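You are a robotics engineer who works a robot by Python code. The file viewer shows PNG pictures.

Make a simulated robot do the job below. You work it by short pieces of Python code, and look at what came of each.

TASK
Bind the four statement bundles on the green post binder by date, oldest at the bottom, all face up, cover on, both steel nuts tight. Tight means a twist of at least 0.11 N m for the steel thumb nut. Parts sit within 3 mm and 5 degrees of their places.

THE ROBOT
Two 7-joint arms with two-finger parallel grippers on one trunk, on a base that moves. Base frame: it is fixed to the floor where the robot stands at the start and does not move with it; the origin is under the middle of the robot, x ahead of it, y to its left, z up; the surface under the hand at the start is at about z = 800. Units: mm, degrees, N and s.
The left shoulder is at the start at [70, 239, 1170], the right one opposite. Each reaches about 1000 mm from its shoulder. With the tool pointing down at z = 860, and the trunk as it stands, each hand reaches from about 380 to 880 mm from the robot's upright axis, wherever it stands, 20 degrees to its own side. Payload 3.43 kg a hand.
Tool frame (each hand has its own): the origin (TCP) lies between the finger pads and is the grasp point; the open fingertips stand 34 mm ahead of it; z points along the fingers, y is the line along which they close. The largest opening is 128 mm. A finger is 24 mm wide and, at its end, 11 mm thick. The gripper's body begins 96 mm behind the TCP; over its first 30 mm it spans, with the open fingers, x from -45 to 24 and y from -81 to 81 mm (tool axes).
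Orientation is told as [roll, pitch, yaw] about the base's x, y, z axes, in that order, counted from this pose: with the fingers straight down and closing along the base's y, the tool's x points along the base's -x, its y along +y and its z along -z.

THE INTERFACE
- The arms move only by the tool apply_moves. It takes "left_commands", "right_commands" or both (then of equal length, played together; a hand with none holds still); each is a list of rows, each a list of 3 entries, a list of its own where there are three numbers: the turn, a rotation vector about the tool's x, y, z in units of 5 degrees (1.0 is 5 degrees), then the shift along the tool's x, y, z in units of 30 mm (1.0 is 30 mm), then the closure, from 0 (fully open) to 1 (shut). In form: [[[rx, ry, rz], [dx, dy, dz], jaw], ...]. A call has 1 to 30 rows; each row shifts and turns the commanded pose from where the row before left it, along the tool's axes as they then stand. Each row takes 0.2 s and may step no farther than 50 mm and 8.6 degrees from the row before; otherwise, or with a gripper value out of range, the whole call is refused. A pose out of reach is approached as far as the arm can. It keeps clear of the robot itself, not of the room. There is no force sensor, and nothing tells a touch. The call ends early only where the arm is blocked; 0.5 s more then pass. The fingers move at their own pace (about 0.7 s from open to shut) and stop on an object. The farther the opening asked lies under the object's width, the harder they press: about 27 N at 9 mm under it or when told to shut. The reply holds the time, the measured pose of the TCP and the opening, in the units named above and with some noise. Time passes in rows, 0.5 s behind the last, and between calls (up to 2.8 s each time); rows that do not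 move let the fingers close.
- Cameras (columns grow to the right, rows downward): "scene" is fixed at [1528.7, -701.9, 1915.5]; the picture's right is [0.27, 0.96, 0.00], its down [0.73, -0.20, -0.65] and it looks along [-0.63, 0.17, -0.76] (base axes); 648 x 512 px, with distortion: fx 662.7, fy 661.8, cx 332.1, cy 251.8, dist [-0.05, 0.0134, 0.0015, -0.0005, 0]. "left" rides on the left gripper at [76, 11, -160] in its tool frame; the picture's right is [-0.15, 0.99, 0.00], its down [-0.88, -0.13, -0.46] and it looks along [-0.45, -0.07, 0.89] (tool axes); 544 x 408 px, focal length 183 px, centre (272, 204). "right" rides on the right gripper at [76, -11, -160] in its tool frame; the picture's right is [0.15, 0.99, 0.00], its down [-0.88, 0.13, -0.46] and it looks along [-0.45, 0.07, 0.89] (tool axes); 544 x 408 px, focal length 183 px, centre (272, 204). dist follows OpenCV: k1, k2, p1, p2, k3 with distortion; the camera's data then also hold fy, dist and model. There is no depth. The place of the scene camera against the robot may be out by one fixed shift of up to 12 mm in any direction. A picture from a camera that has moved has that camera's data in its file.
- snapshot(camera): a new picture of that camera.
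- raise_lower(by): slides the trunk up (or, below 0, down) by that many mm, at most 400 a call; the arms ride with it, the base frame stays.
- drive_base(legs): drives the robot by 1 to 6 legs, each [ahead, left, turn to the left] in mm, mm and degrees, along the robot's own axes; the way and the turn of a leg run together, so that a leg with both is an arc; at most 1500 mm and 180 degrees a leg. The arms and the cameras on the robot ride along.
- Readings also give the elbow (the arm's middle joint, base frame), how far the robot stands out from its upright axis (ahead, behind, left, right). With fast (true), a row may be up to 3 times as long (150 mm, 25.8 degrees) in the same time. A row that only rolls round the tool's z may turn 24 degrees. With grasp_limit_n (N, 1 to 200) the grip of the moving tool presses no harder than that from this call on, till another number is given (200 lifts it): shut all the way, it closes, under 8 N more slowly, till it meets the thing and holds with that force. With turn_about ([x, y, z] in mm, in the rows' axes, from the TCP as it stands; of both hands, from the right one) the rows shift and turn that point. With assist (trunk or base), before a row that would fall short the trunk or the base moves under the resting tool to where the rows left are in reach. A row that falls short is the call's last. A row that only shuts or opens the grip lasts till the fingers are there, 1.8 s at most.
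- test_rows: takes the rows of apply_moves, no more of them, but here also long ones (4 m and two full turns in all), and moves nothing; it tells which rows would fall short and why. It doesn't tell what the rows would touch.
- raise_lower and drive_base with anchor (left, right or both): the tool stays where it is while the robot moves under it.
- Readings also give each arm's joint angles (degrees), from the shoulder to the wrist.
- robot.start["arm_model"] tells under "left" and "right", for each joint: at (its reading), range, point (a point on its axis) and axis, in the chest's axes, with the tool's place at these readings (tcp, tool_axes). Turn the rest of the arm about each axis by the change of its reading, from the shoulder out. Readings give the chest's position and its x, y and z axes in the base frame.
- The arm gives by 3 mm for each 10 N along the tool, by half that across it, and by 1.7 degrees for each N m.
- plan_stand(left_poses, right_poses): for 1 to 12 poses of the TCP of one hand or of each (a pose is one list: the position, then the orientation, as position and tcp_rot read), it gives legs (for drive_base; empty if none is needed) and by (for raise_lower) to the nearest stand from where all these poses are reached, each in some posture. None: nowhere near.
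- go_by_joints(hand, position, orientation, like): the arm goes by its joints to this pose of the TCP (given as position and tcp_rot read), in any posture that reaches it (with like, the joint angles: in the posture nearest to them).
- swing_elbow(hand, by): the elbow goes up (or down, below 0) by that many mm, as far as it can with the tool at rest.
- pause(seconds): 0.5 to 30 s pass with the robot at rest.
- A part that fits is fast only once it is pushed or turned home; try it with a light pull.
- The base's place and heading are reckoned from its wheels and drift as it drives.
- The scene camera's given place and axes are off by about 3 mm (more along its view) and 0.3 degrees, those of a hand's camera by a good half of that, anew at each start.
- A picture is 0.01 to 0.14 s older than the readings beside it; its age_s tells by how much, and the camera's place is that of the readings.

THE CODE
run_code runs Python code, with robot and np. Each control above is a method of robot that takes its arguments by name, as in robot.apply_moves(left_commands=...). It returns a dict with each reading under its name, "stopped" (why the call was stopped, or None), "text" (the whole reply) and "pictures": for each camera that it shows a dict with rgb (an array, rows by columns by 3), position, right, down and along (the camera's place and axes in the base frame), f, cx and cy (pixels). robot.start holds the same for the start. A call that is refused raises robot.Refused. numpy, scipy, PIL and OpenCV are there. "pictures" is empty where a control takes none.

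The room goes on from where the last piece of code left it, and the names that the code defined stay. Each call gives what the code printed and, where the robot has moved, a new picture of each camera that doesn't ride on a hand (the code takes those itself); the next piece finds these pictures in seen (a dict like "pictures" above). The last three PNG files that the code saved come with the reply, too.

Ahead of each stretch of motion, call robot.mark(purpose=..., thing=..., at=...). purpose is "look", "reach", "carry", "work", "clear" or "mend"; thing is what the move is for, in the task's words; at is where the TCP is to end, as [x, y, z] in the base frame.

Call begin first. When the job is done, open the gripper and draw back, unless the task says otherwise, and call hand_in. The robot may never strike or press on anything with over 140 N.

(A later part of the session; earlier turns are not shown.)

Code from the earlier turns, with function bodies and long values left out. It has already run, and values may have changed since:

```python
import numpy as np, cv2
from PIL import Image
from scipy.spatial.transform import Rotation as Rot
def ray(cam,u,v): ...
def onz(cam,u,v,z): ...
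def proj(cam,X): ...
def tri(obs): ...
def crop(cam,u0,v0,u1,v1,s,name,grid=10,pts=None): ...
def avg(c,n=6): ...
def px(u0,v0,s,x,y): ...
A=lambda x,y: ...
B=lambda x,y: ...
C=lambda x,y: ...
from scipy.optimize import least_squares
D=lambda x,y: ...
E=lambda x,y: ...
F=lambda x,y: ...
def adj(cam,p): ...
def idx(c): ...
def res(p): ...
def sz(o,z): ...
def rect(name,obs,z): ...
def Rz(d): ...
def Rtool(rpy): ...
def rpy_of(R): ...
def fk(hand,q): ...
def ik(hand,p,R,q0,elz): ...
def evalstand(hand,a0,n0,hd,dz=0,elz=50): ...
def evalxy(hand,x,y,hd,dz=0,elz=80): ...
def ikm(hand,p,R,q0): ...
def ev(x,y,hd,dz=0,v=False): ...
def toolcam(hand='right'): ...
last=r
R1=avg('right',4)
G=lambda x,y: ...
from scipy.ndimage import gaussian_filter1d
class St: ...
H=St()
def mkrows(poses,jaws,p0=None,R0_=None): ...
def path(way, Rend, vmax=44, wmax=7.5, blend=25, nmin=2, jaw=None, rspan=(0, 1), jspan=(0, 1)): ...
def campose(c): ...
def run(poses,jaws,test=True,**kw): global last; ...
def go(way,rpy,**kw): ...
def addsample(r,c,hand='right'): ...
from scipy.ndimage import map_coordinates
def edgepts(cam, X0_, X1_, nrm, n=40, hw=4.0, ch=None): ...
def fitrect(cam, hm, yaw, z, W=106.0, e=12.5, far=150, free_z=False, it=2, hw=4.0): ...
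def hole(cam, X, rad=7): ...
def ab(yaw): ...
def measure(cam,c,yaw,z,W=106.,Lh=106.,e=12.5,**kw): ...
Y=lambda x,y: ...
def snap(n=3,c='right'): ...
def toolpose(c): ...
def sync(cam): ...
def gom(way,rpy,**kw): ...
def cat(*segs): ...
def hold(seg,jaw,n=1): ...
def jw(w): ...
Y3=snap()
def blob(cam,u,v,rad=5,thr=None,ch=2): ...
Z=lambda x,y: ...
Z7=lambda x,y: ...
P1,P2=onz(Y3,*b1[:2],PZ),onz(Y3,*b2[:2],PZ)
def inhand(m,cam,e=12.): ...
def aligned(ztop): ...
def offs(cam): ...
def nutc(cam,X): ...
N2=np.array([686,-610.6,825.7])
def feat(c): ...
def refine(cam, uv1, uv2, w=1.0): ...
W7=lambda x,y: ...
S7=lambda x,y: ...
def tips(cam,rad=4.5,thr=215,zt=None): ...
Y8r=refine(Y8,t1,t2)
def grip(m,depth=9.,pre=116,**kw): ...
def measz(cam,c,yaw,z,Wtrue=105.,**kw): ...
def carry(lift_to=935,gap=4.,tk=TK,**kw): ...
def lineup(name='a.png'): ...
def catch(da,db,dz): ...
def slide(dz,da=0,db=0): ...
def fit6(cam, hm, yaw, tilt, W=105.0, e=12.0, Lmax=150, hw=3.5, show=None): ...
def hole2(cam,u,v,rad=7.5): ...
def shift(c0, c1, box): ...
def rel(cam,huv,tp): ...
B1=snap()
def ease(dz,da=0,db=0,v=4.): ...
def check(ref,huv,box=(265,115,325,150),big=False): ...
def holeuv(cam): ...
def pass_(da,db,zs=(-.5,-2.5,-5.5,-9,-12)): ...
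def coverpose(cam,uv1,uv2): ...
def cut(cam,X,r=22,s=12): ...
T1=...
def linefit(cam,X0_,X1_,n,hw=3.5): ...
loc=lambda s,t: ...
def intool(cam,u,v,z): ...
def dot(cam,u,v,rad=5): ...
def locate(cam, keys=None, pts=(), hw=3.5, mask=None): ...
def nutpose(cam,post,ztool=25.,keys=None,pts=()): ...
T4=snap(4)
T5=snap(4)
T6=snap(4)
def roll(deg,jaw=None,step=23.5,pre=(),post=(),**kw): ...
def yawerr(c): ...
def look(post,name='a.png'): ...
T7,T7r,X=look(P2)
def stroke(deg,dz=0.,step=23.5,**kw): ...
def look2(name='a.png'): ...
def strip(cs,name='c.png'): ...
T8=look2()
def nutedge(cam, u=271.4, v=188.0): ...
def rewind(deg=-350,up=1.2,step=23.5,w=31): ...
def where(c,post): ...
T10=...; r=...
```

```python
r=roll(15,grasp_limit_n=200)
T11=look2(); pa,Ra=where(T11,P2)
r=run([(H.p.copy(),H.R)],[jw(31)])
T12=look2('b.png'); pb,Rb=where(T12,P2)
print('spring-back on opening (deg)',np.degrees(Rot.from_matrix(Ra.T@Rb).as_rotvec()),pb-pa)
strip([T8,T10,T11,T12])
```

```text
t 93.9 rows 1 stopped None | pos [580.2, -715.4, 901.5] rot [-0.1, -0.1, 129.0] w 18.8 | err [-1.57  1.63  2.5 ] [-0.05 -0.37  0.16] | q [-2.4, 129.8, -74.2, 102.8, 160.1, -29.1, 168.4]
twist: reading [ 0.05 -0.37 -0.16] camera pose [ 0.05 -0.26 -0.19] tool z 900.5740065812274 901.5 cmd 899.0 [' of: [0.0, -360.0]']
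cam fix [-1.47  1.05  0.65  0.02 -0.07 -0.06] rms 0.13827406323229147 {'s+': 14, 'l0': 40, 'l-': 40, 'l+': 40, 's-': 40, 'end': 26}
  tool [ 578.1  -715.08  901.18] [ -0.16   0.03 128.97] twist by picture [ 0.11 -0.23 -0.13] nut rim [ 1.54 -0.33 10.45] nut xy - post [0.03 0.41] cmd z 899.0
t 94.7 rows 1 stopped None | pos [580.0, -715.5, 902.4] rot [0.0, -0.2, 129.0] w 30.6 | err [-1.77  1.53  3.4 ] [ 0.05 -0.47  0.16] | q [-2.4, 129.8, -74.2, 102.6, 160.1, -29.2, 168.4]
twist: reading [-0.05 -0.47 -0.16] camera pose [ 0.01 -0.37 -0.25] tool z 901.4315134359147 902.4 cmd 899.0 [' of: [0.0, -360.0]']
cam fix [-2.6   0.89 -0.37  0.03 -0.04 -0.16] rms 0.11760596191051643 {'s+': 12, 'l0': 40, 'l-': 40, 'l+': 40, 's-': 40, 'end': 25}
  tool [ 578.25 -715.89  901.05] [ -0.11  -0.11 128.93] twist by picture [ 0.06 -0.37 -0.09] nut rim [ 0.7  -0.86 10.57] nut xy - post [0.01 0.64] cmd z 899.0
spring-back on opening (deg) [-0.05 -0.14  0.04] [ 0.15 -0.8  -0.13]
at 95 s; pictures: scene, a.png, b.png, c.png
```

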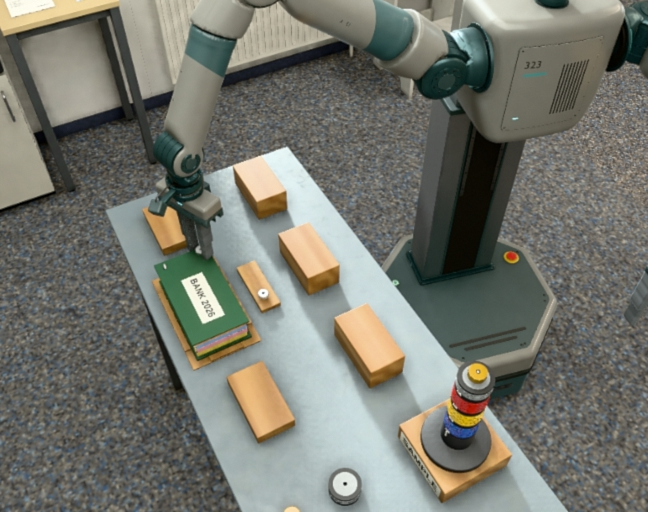

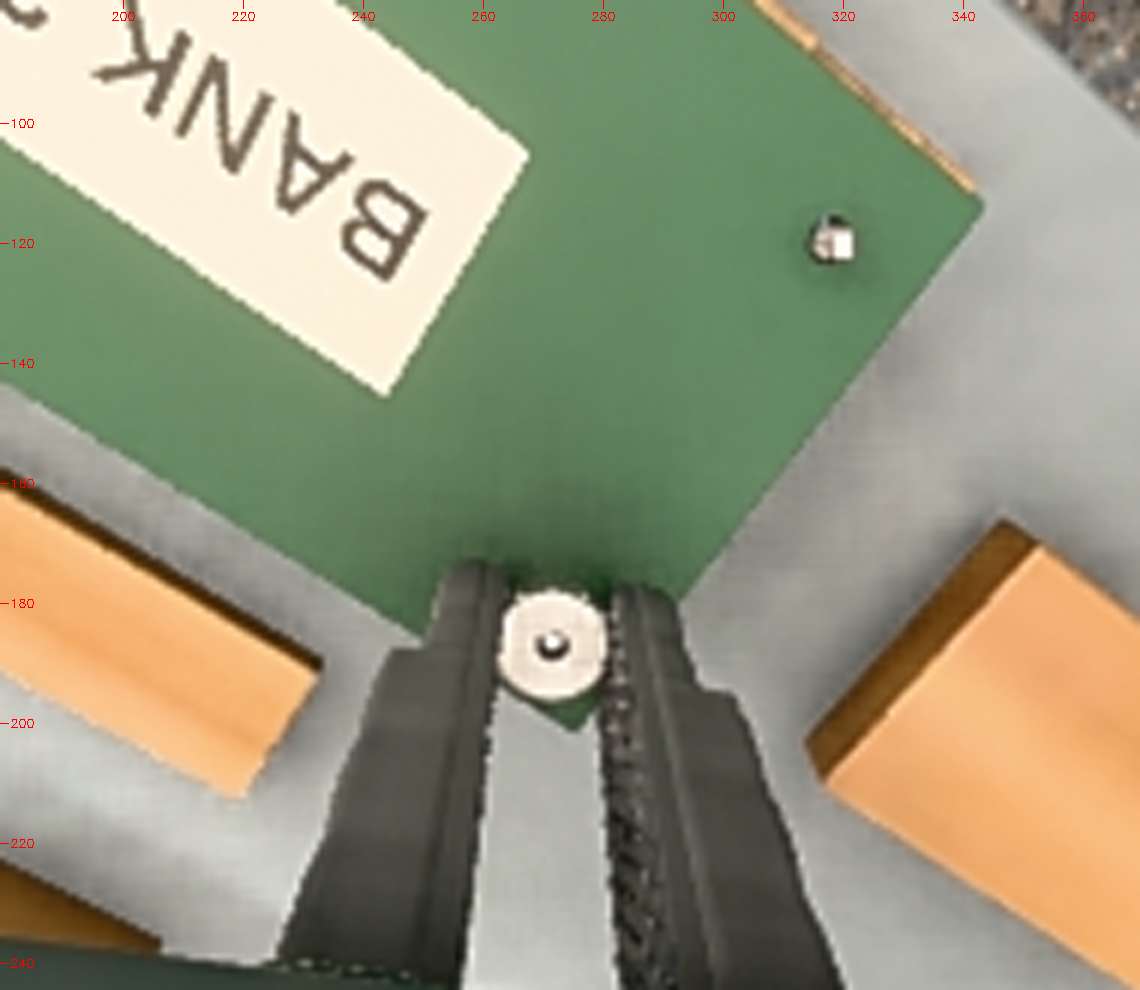

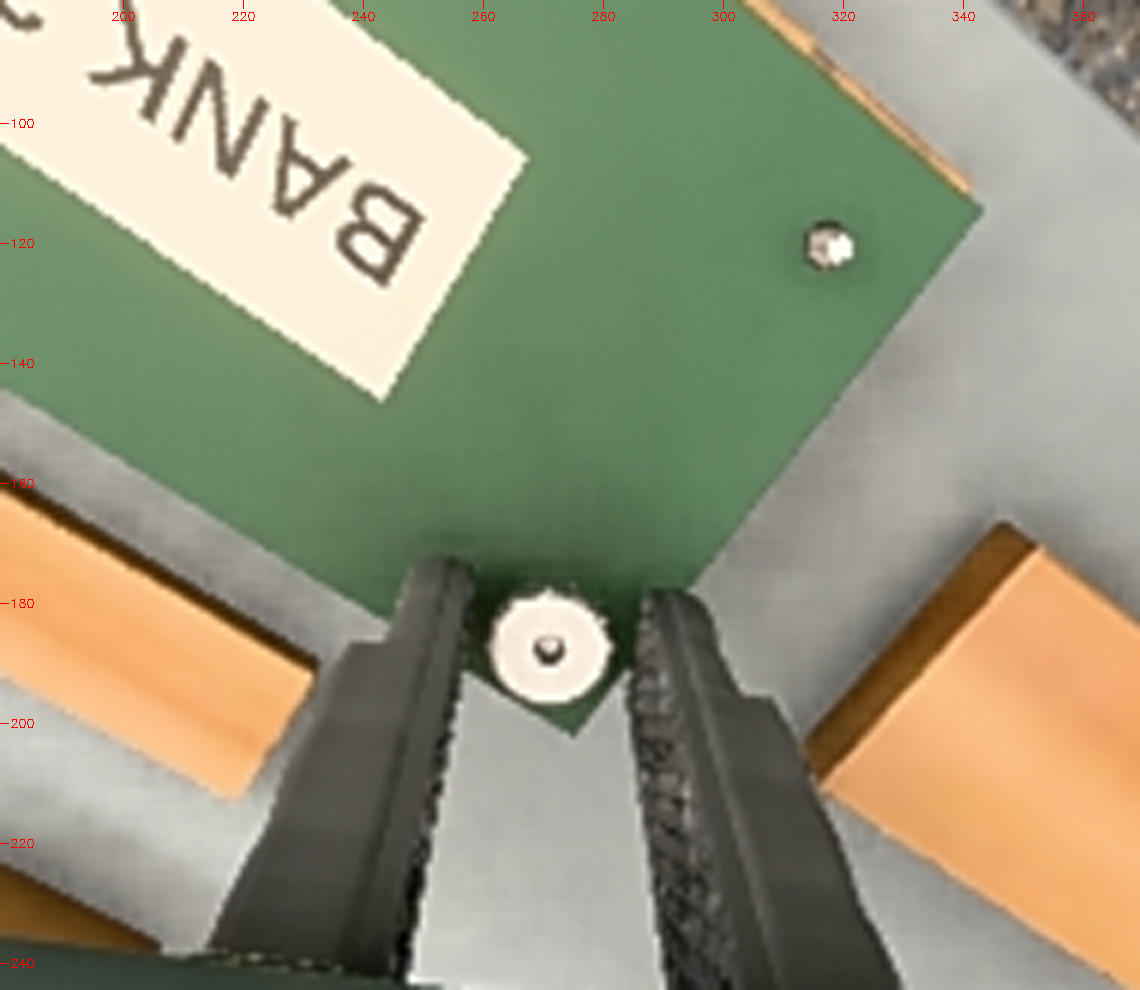

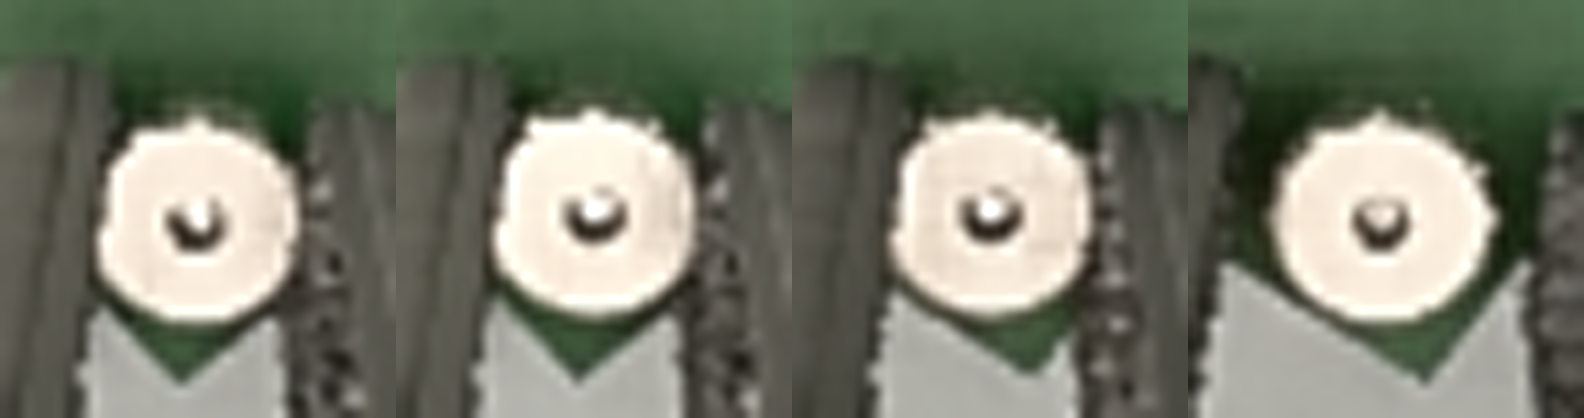

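```python
def rewind(deg=-350,up=0.,step=23.5,w=31,opened=False):
    p=H.p+[0,0,up]; R=H.R.copy(); poses=[] if opened else [(H.p.copy(),R)]
    if up: R=R@Rz(-8); poses.append((p,R)); deg+=8
    n=int(np.ceil(abs(deg)/step)); poses+=[(p.copy(),R@Rz(deg*(i+1)/n)) for i in range(n)]
    jaws=[jw(w)]*len(poses); poses.append(poses[-1]); jaws.append(1.)
    return run(poses,jaws)
r=rewind(-352,up=.8,opened=True)
T13=look2(); where(T13,P2)
if 17<last['right_width']<20.5:
    r=stroke(345,dz=-1.0); T14=look2('b.png'); pa,Ra=where(T14,P2); strip([T8,T11,T13,T14])
```

```text
t 98.8 rows 17 stopped None | pos [580.2, -715.9, 902.9] rot [0.2, 0.0, 120.9] w 19.5 | err [-1.57  1.13  3.1 ] [ 0.28 -0.26  0.06] | q [59.1, 122.9, -85.7, 102.9, 101.9, -65.0, -143.1]
twist: reading [-0.28 -0.26 -0.06] camera pose [-0.09 -0.05 -0.21] tool z 901.9318288863774 902.9 cmd 899.8 ['of: [350.0, -30.0]']
cam fix [-1.48  2.05  0.49  0.08 -0.02 -0.26] rms 0.0979635094020902 {'s+': 12, 'l0': 40, 'l-': 40, 'l+': 40, 's-': 40, 'end': 27}
  tool [ 578.55 -715.34  902.5 ] [ -0.05   0.14 120.79] twist by picture [-0.04 -0.11  0.05] nut rim [ 1.6  -0.45 10.39] nut xy - post [ 0.45 -0.08] cmd z 899.8
t 102.6 rows 16 stopped None | pos [579.3, -717.1, 902.3] rot [-0.1, 0.5, 136.1] w 19.5 | err [-2.47 -0.07  3.5 ] [-0.08  0.23  0.26] | q [0.7, 129.6, -74.8, 103.1, 155.3, -29.3, 165.2]
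twist: reading [ 0.09  0.23 -0.26] camera pose [ 0.11  0.23 -0.39] tool z 901.8148734288749 902.3 cmd 898.8 ['of: [10.0, -360.0]']
cam fix [-1.52  1.98 -0.16  0.   -0.04 -0.19] rms 0.11240275594596465 {'s+': 16, 'l0': 40, 'l-': 35, 'l+': 40, 's-': 40, 'end': 24}
  tool [ 578.16 -715.45  901.61] [ -0.15   0.53 136.05] twist by picture [ 0.14  0.26 -0.2 ] nut rim [ 1.67 -0.43 10.54] nut xy - post [0.51 0.04] cmd z 898.8
at 103 s; pictures: scene, a.png, b.png, c.png
```

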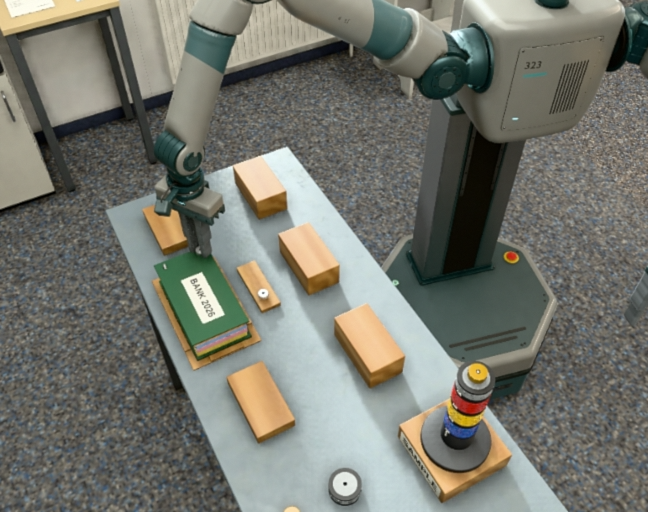

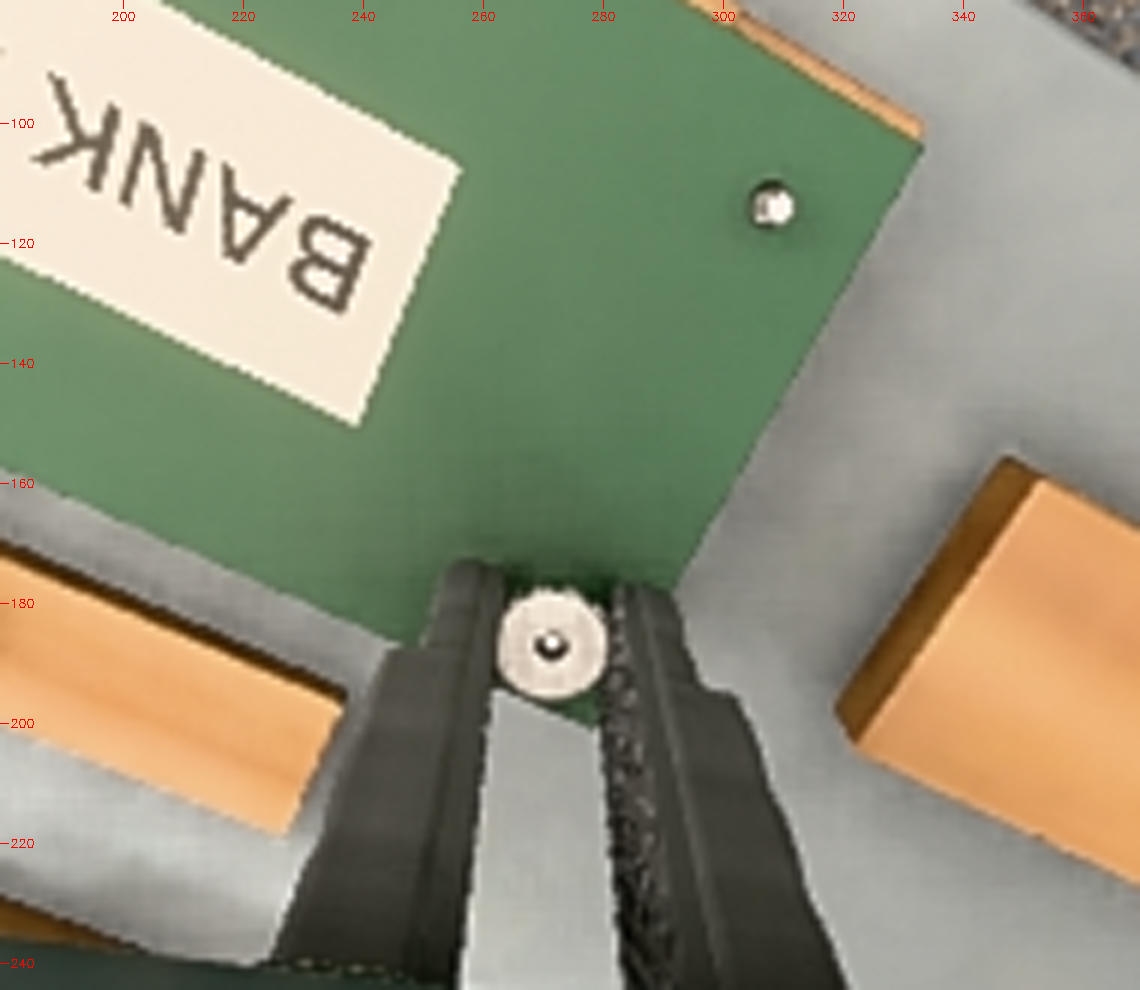

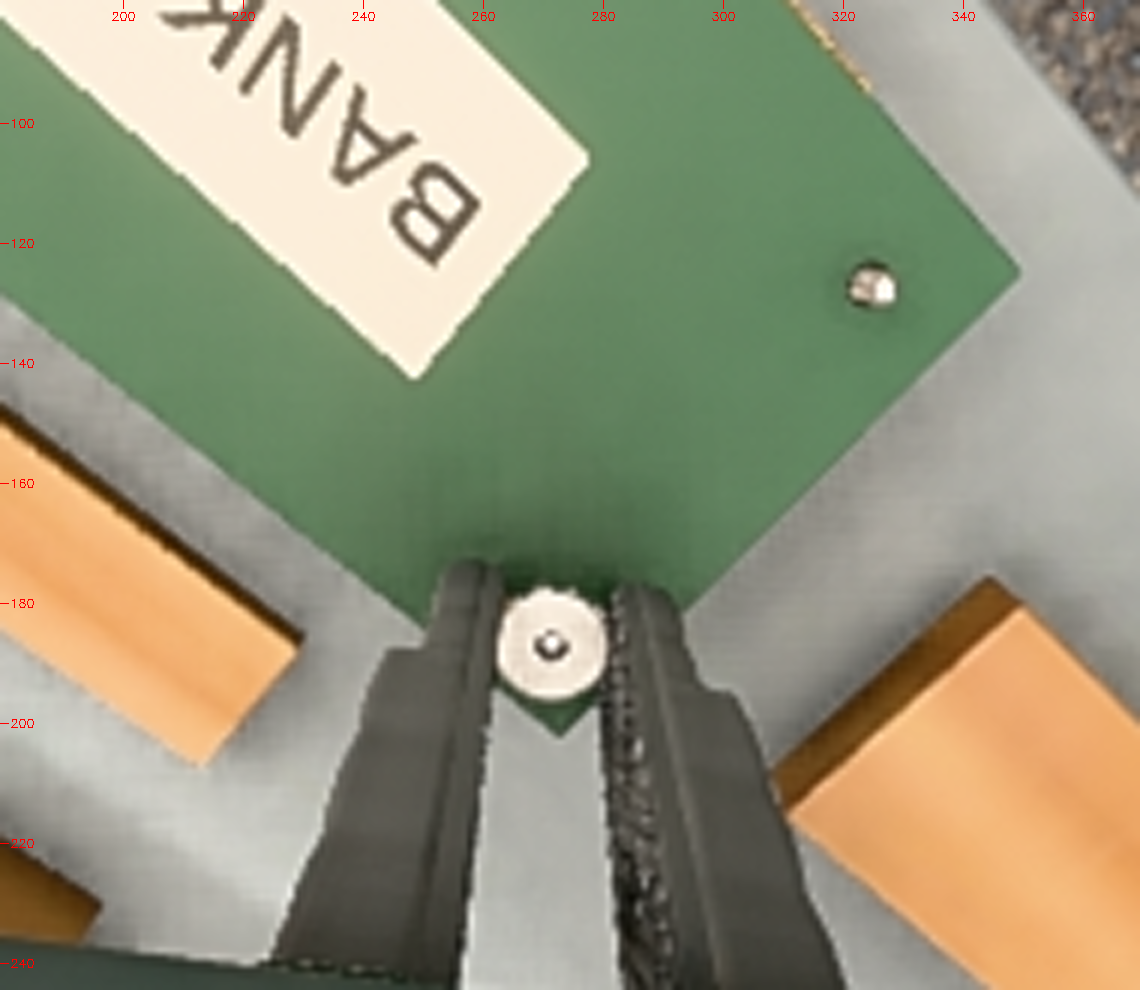

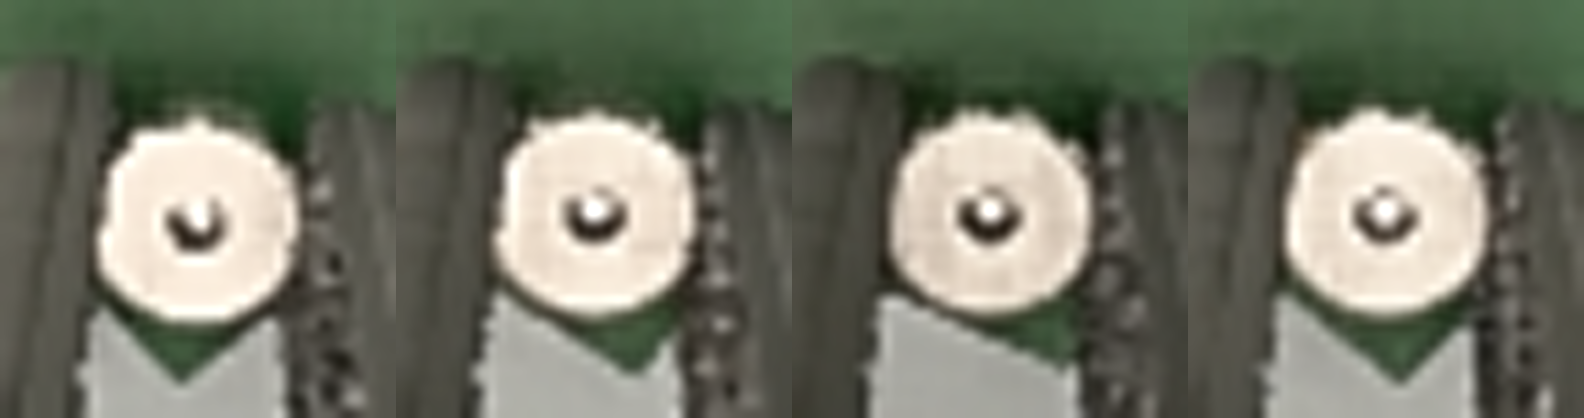

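```python
r=rewind(-350,up=.4)
T15=look2(); where(T15,P2)
if 17<last['right_width']<20.5:
    r=stroke(350,dz=-.9); T16=look2('b.png'); pa,Ra=where(T16,P2); strip([T13,T14,T15,T16])
```

```text
t 107.2 rows 18 stopped None | pos [579.5, -717.2, 902.1] rot [0.0, -0.1, 126.0] w 19.9 | err [-2.27 -0.17  2.9 ] [ 0.06 -0.36  0.16] | q [59.8, 122.7, -86.0, 102.8, 101.7, -65.4, -148.2]
twist: reading [-0.06 -0.36 -0.16] camera pose [-0.08 -0.26 -0.25] tool z 901.1947031278085 902.1 cmd 899.1999999999999 ['of: [360.0, -20.0]']
cam fix [-1.45  2.49  0.35  0.05 -0.04 -0.2 ] rms 0.09279542770721373 {'s+': 13, 'l0': 40, 'l-': 40, 'l+': 40, 's-': 40, 'end': 26}
  tool [ 578.57 -715.39  901.55] [ -0.05  -0.01 125.9 ] twist by picture [-0.01 -0.27 -0.05] nut rim [ 1.46 -0.53 10.37] nut xy - post [0.51 0.21] cmd z 899.1999999999999
t 111.0 rows 16 stopped None | pos [580.8, -716.2, 900.7] rot [0.1, 0.2, 136.1] w 19.9 | err [-0.97  0.83  2.4 ] [ 0.12 -0.07  0.26] | q [2.5, 129.1, -74.7, 103.1, 151.2, -30.1, 168.8]
twist: reading [-0.11 -0.07 -0.26] camera pose [-0.07  0.06 -0.43] tool z 900.0846969550655 900.7 cmd 898.3 ['of: [10.0, -360.0]']
cam fix [-1.89  1.37  0.53  0.03 -0.09 -0.23] rms 0.10212381066291934 {'s+': 16, 'l0': 40, 'l-': 35, 'l+': 40, 's-': 40, 'end': 24}
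  tool [ 578.32 -715.37  900.55] [ -0.03   0.36 136.04] twist by picture [ 0.01  0.09 -0.2 ] nut rim [ 1.42 -0.47 10.46] nut xy - post [0.43 0.34] cmd z 898.3
at 111 s; pictures: scene, a.png, b.png, c.png
```

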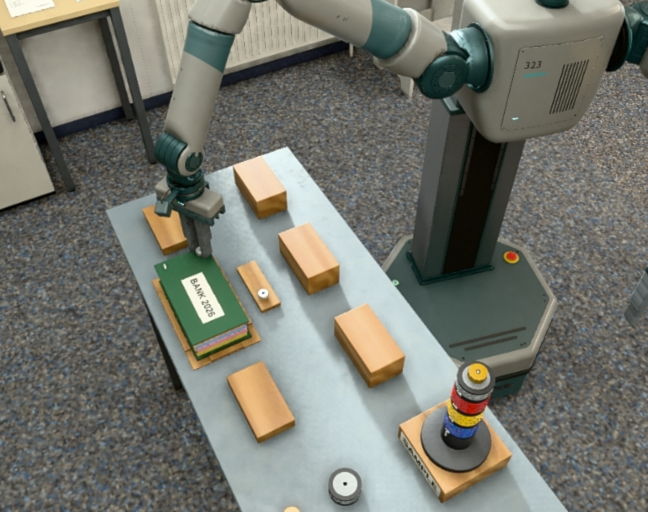

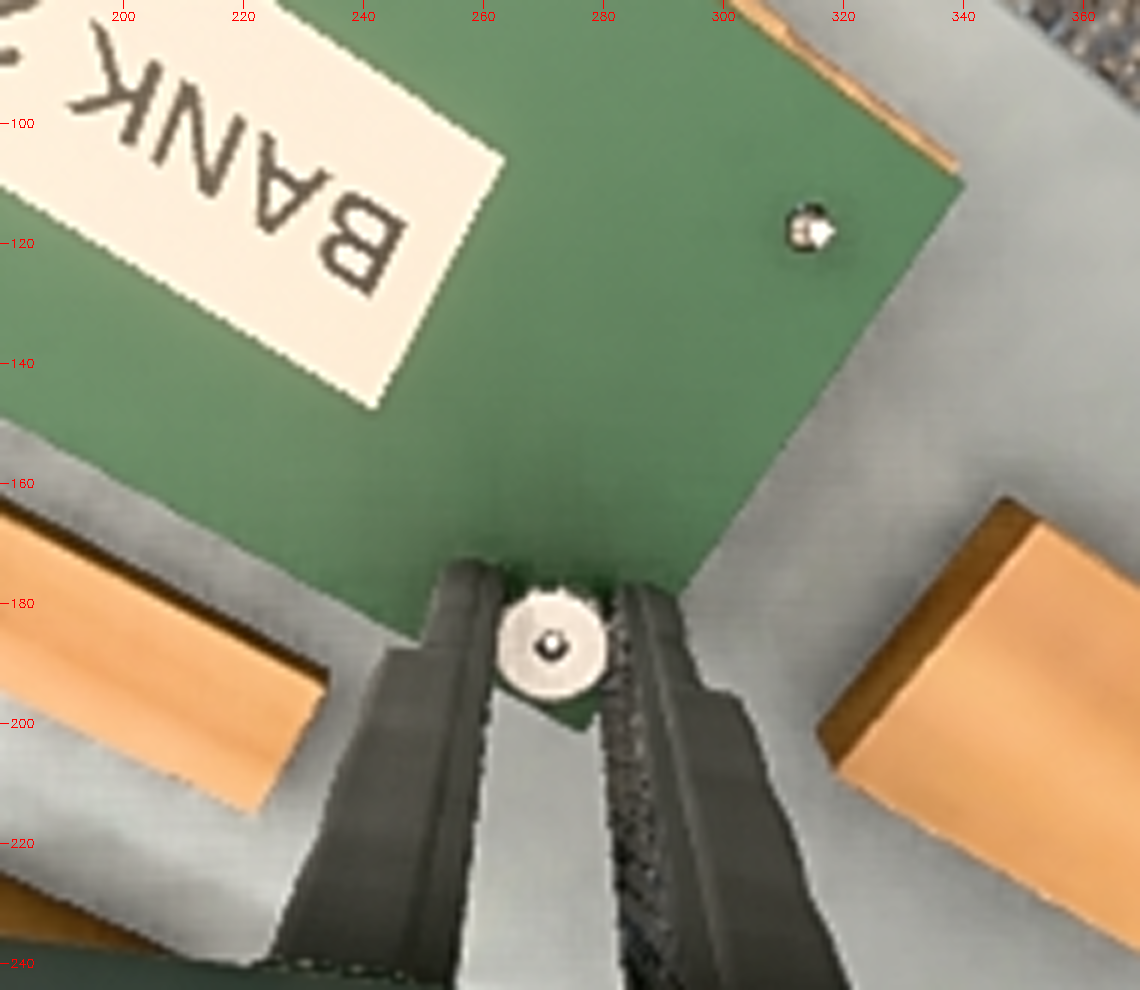

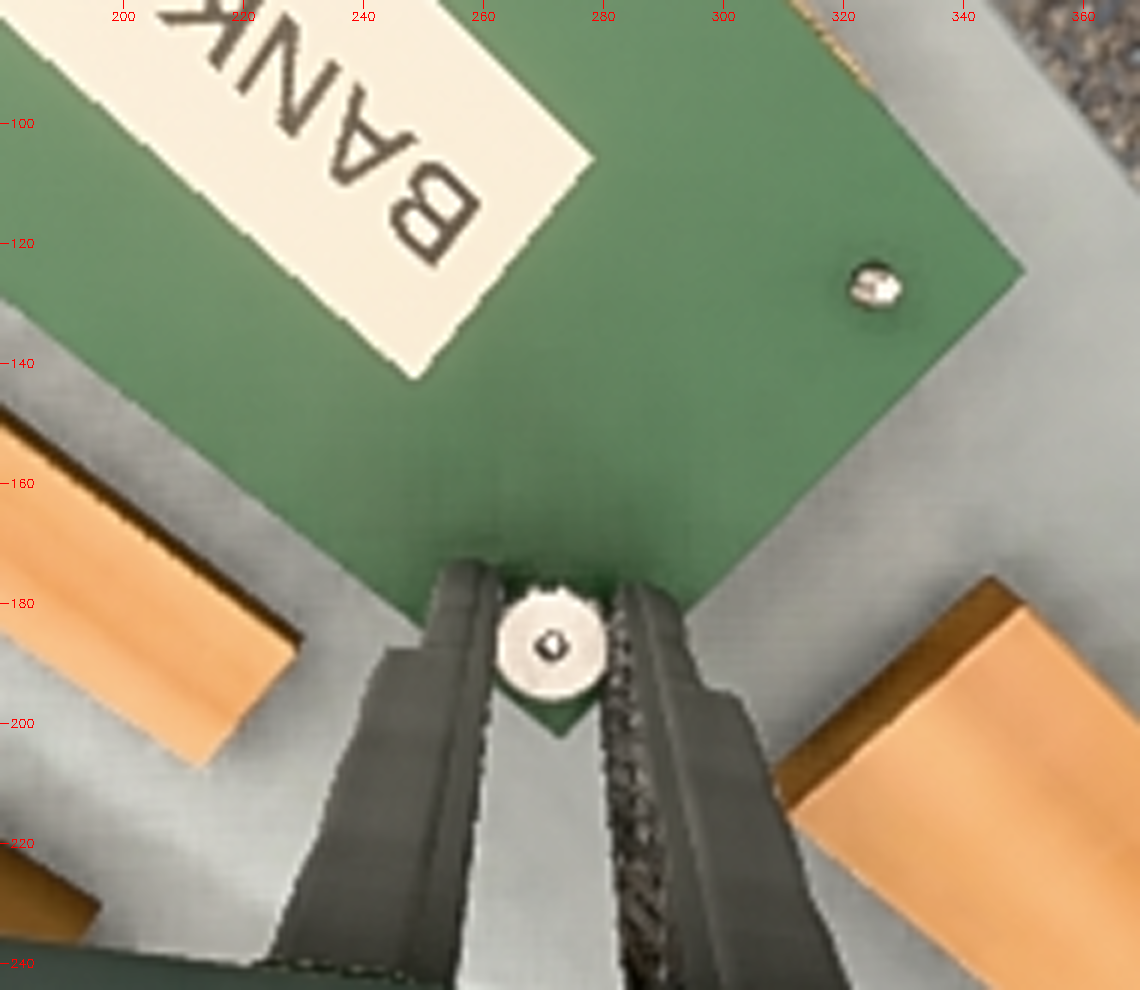

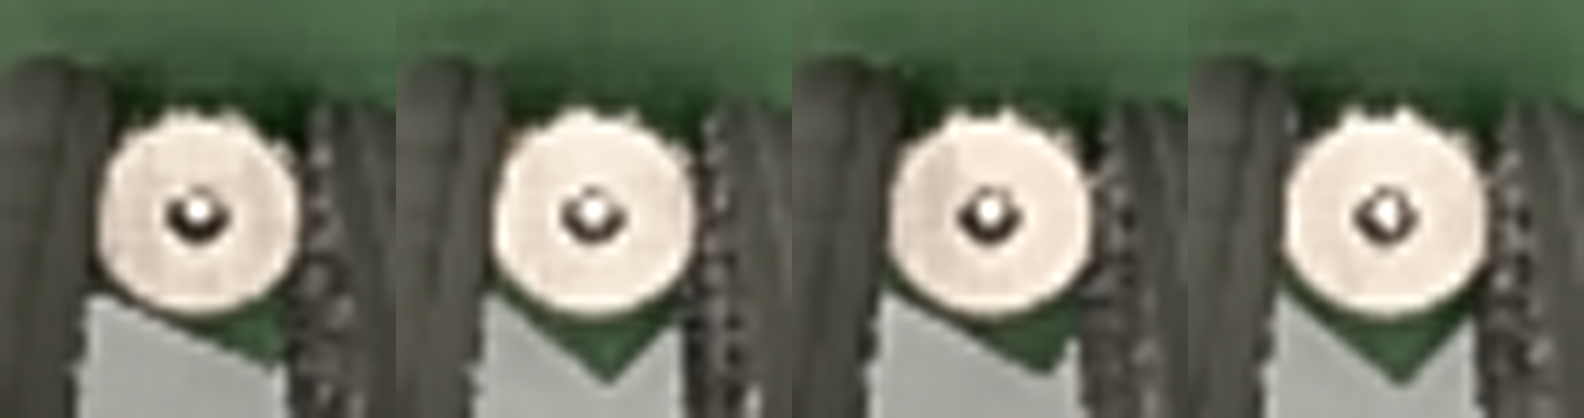

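```python
T16r=locate(T16);T8r=locate(T8);T1r=T1
U=lambda c,x,y:(c,)+px(180,80,6,x,y)
TT=lambda x,y:(T1,)+px(170,40,6,x,y)
B1_=lambda x,y:(B1,)+px(140,30,6,x,y)
print('tray corner (-a,-b side)',tri([Z7(1236,655),G(688,234),B1_(252,445),(Y8r,)+px(190,30,7,1318,781),U(T16r,299,652)]))
print('tray corner (-a,+b side)',tri([G(795,219),B1_(458,477),U(T16r,202,768),U(T8r,168,722)]))
print('N2',tri([(c,)+tuple(proj(c,nutc(c,N2))[0]) for c in (Y3,R1)]))
for c in (T16,T7): print(proj(c,N2))
Image.fromarray(np.hstack([cut(T7,N2,25,14),cut(T16,N2,25,14)])).save('a.png')
crop(T7,300,110,400,220,10,'b.png')
crop(avg('scene',8),180,232,220,268,28,'c.png',grid=5)
```

```text
cam fix [-1.89  1.37  0.53  0.03 -0.09 -0.23] rms 0.10212381066291934 {'s+': 16, 'l0': 40, 'l-': 35, 'l+': 40, 's-': 40, 'end': 24}
cam fix [-2.28  1.63 -0.56  0.   -0.02 -0.01] rms 0.11145195225354035 {'s+': 17, 'l0': 40, 'l-': 31, 'l+': 40, 's-': 40, 'end': 24}
tray corner (-a,-b side) (array([ 593.68, -651.17,  813.  ]), [0.8757621133928649, 0.7160353037438174, 0.4606194705201677, 0.5107892345530224, 0.7713618801949699])
tray corner (-a,+b side) (array([ 583.42, -608.68,  812.34]), [1.1328588215932165, 1.0021797586389025, 1.183126352987764, 0.8984418189438675])
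N2 (array([ 686.19, -610.56,  826.29]), [0.3023341168739524, 0.3023341168739703])
[[155.14 155.91]]
[[378.8  187.03]]
at 111 s; pictures: a.png, b.png, c.png
```

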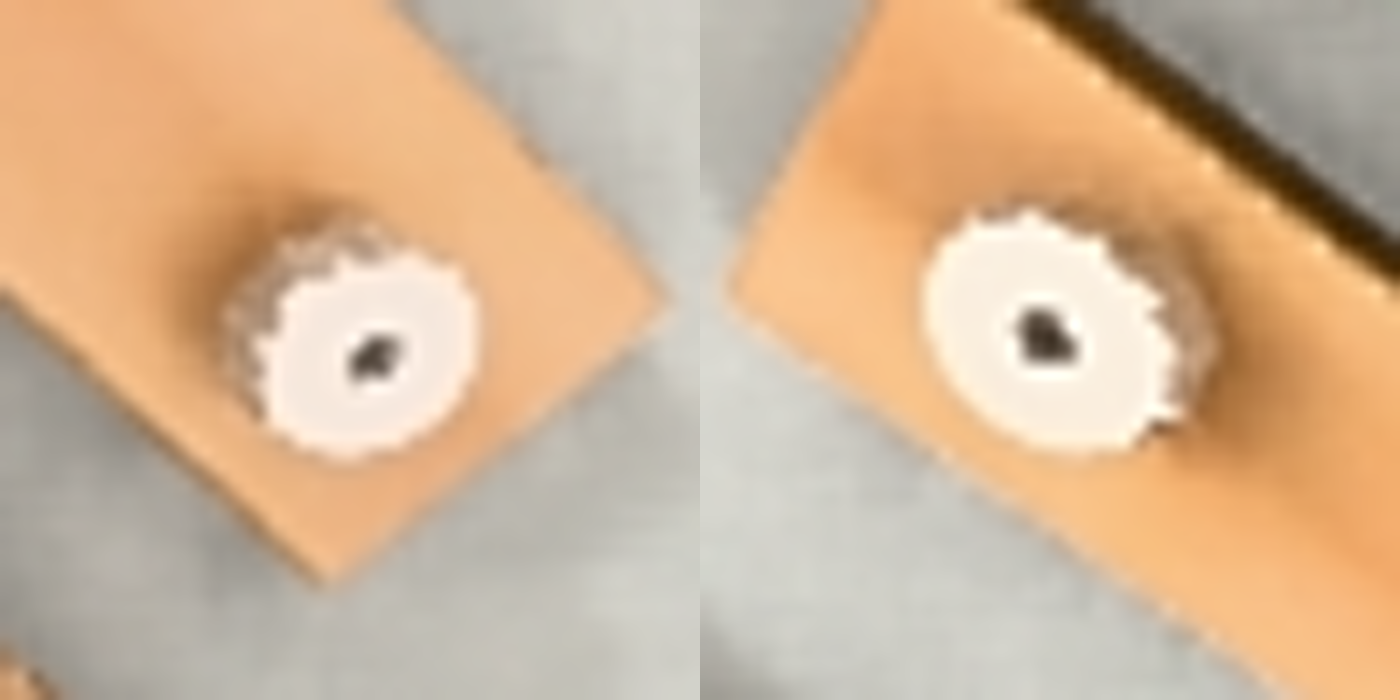

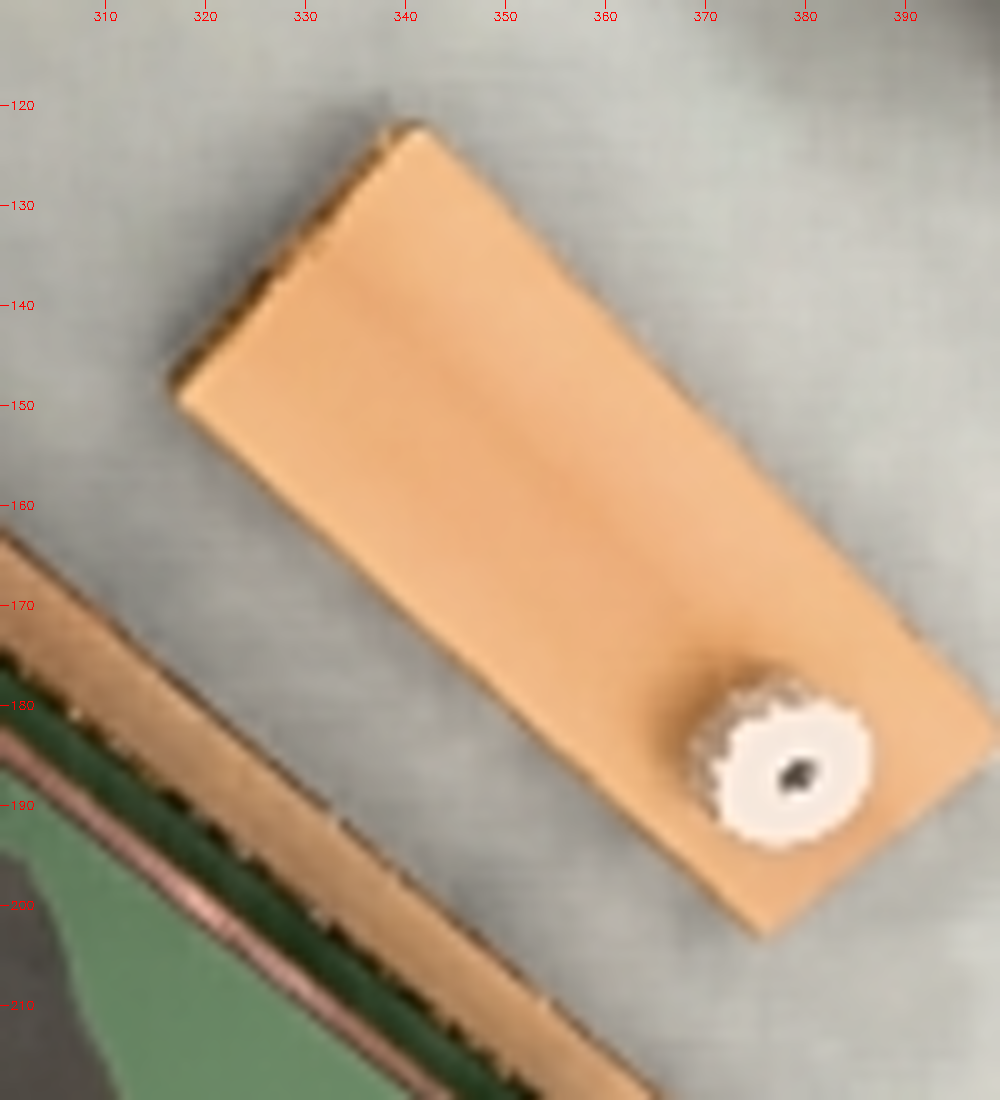

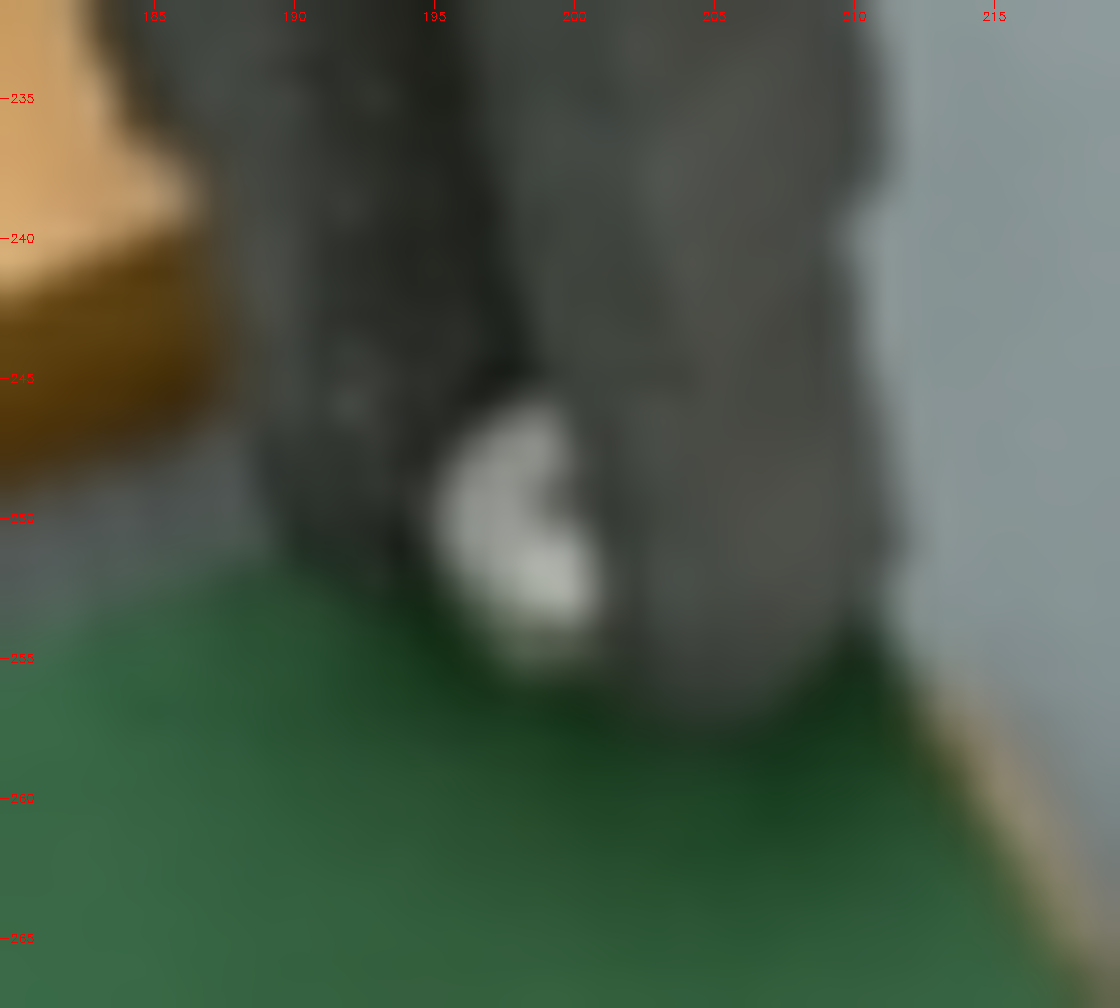

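```python
r=rewind(-350,up=.6)
T17=look2(); where(T17,P2)
if 17<last['right_width']<21:
    r=stroke(175,dz=-.5); T18=look2('b.png'); strip([T15,T16,T17,T18])
```

```text
t 115.7 rows 18 stopped None | pos [580.6, -715.9, 900.8] rot [-0.1, 0.1, 126.0] w 19.8 | err [-1.17  1.13  1.9 ] [-0.04 -0.16  0.16] | q [60.3, 122.8, -86.4, 103.0, 101.4, -65.3, -147.9]
twist: reading [ 0.04 -0.16 -0.16] camera pose [ 0.11 -0.1  -0.16] tool z 901.1564266788439 900.8 cmd 898.9 ['of: [360.0, -20.0]']
cam fix [-1.13  1.52 -0.53  0.02 -0.01 -0.17] rms 0.10309776596647663 {'s+': 13, 'l0': 40, 'l-': 40, 'l+': 40, 's-': 40, 'end': 26}
  tool [ 578.21 -715.04  900.63] [ -0.18   0.15 125.84] twist by picture [ 0.12 -0.11  0.01] nut rim [ 1.84 -0.5  10.44] nut xy - post [0.44 0.21] cmd z 898.9
t 118.1 rows 9 stopped None | pos [581.0, -716.6, 900.7] rot [0.1, 0.2, -48.6] w 19.9 | err [-0.77  0.43  2.3 ] [0.06 0.47 0.56] | q [40.9, 123.8, -81.4, 102.6, 111.9, -52.8, 21.9]
twist: reading [-0.06  0.47 -0.56] camera pose [-0.05  0.41 -0.68] tool z 900.2331000977798 900.7 cmd 898.4 ['f: [180.0, -200.0]']
at 118 s; pictures: scene, a.png, b.png, c.png
```

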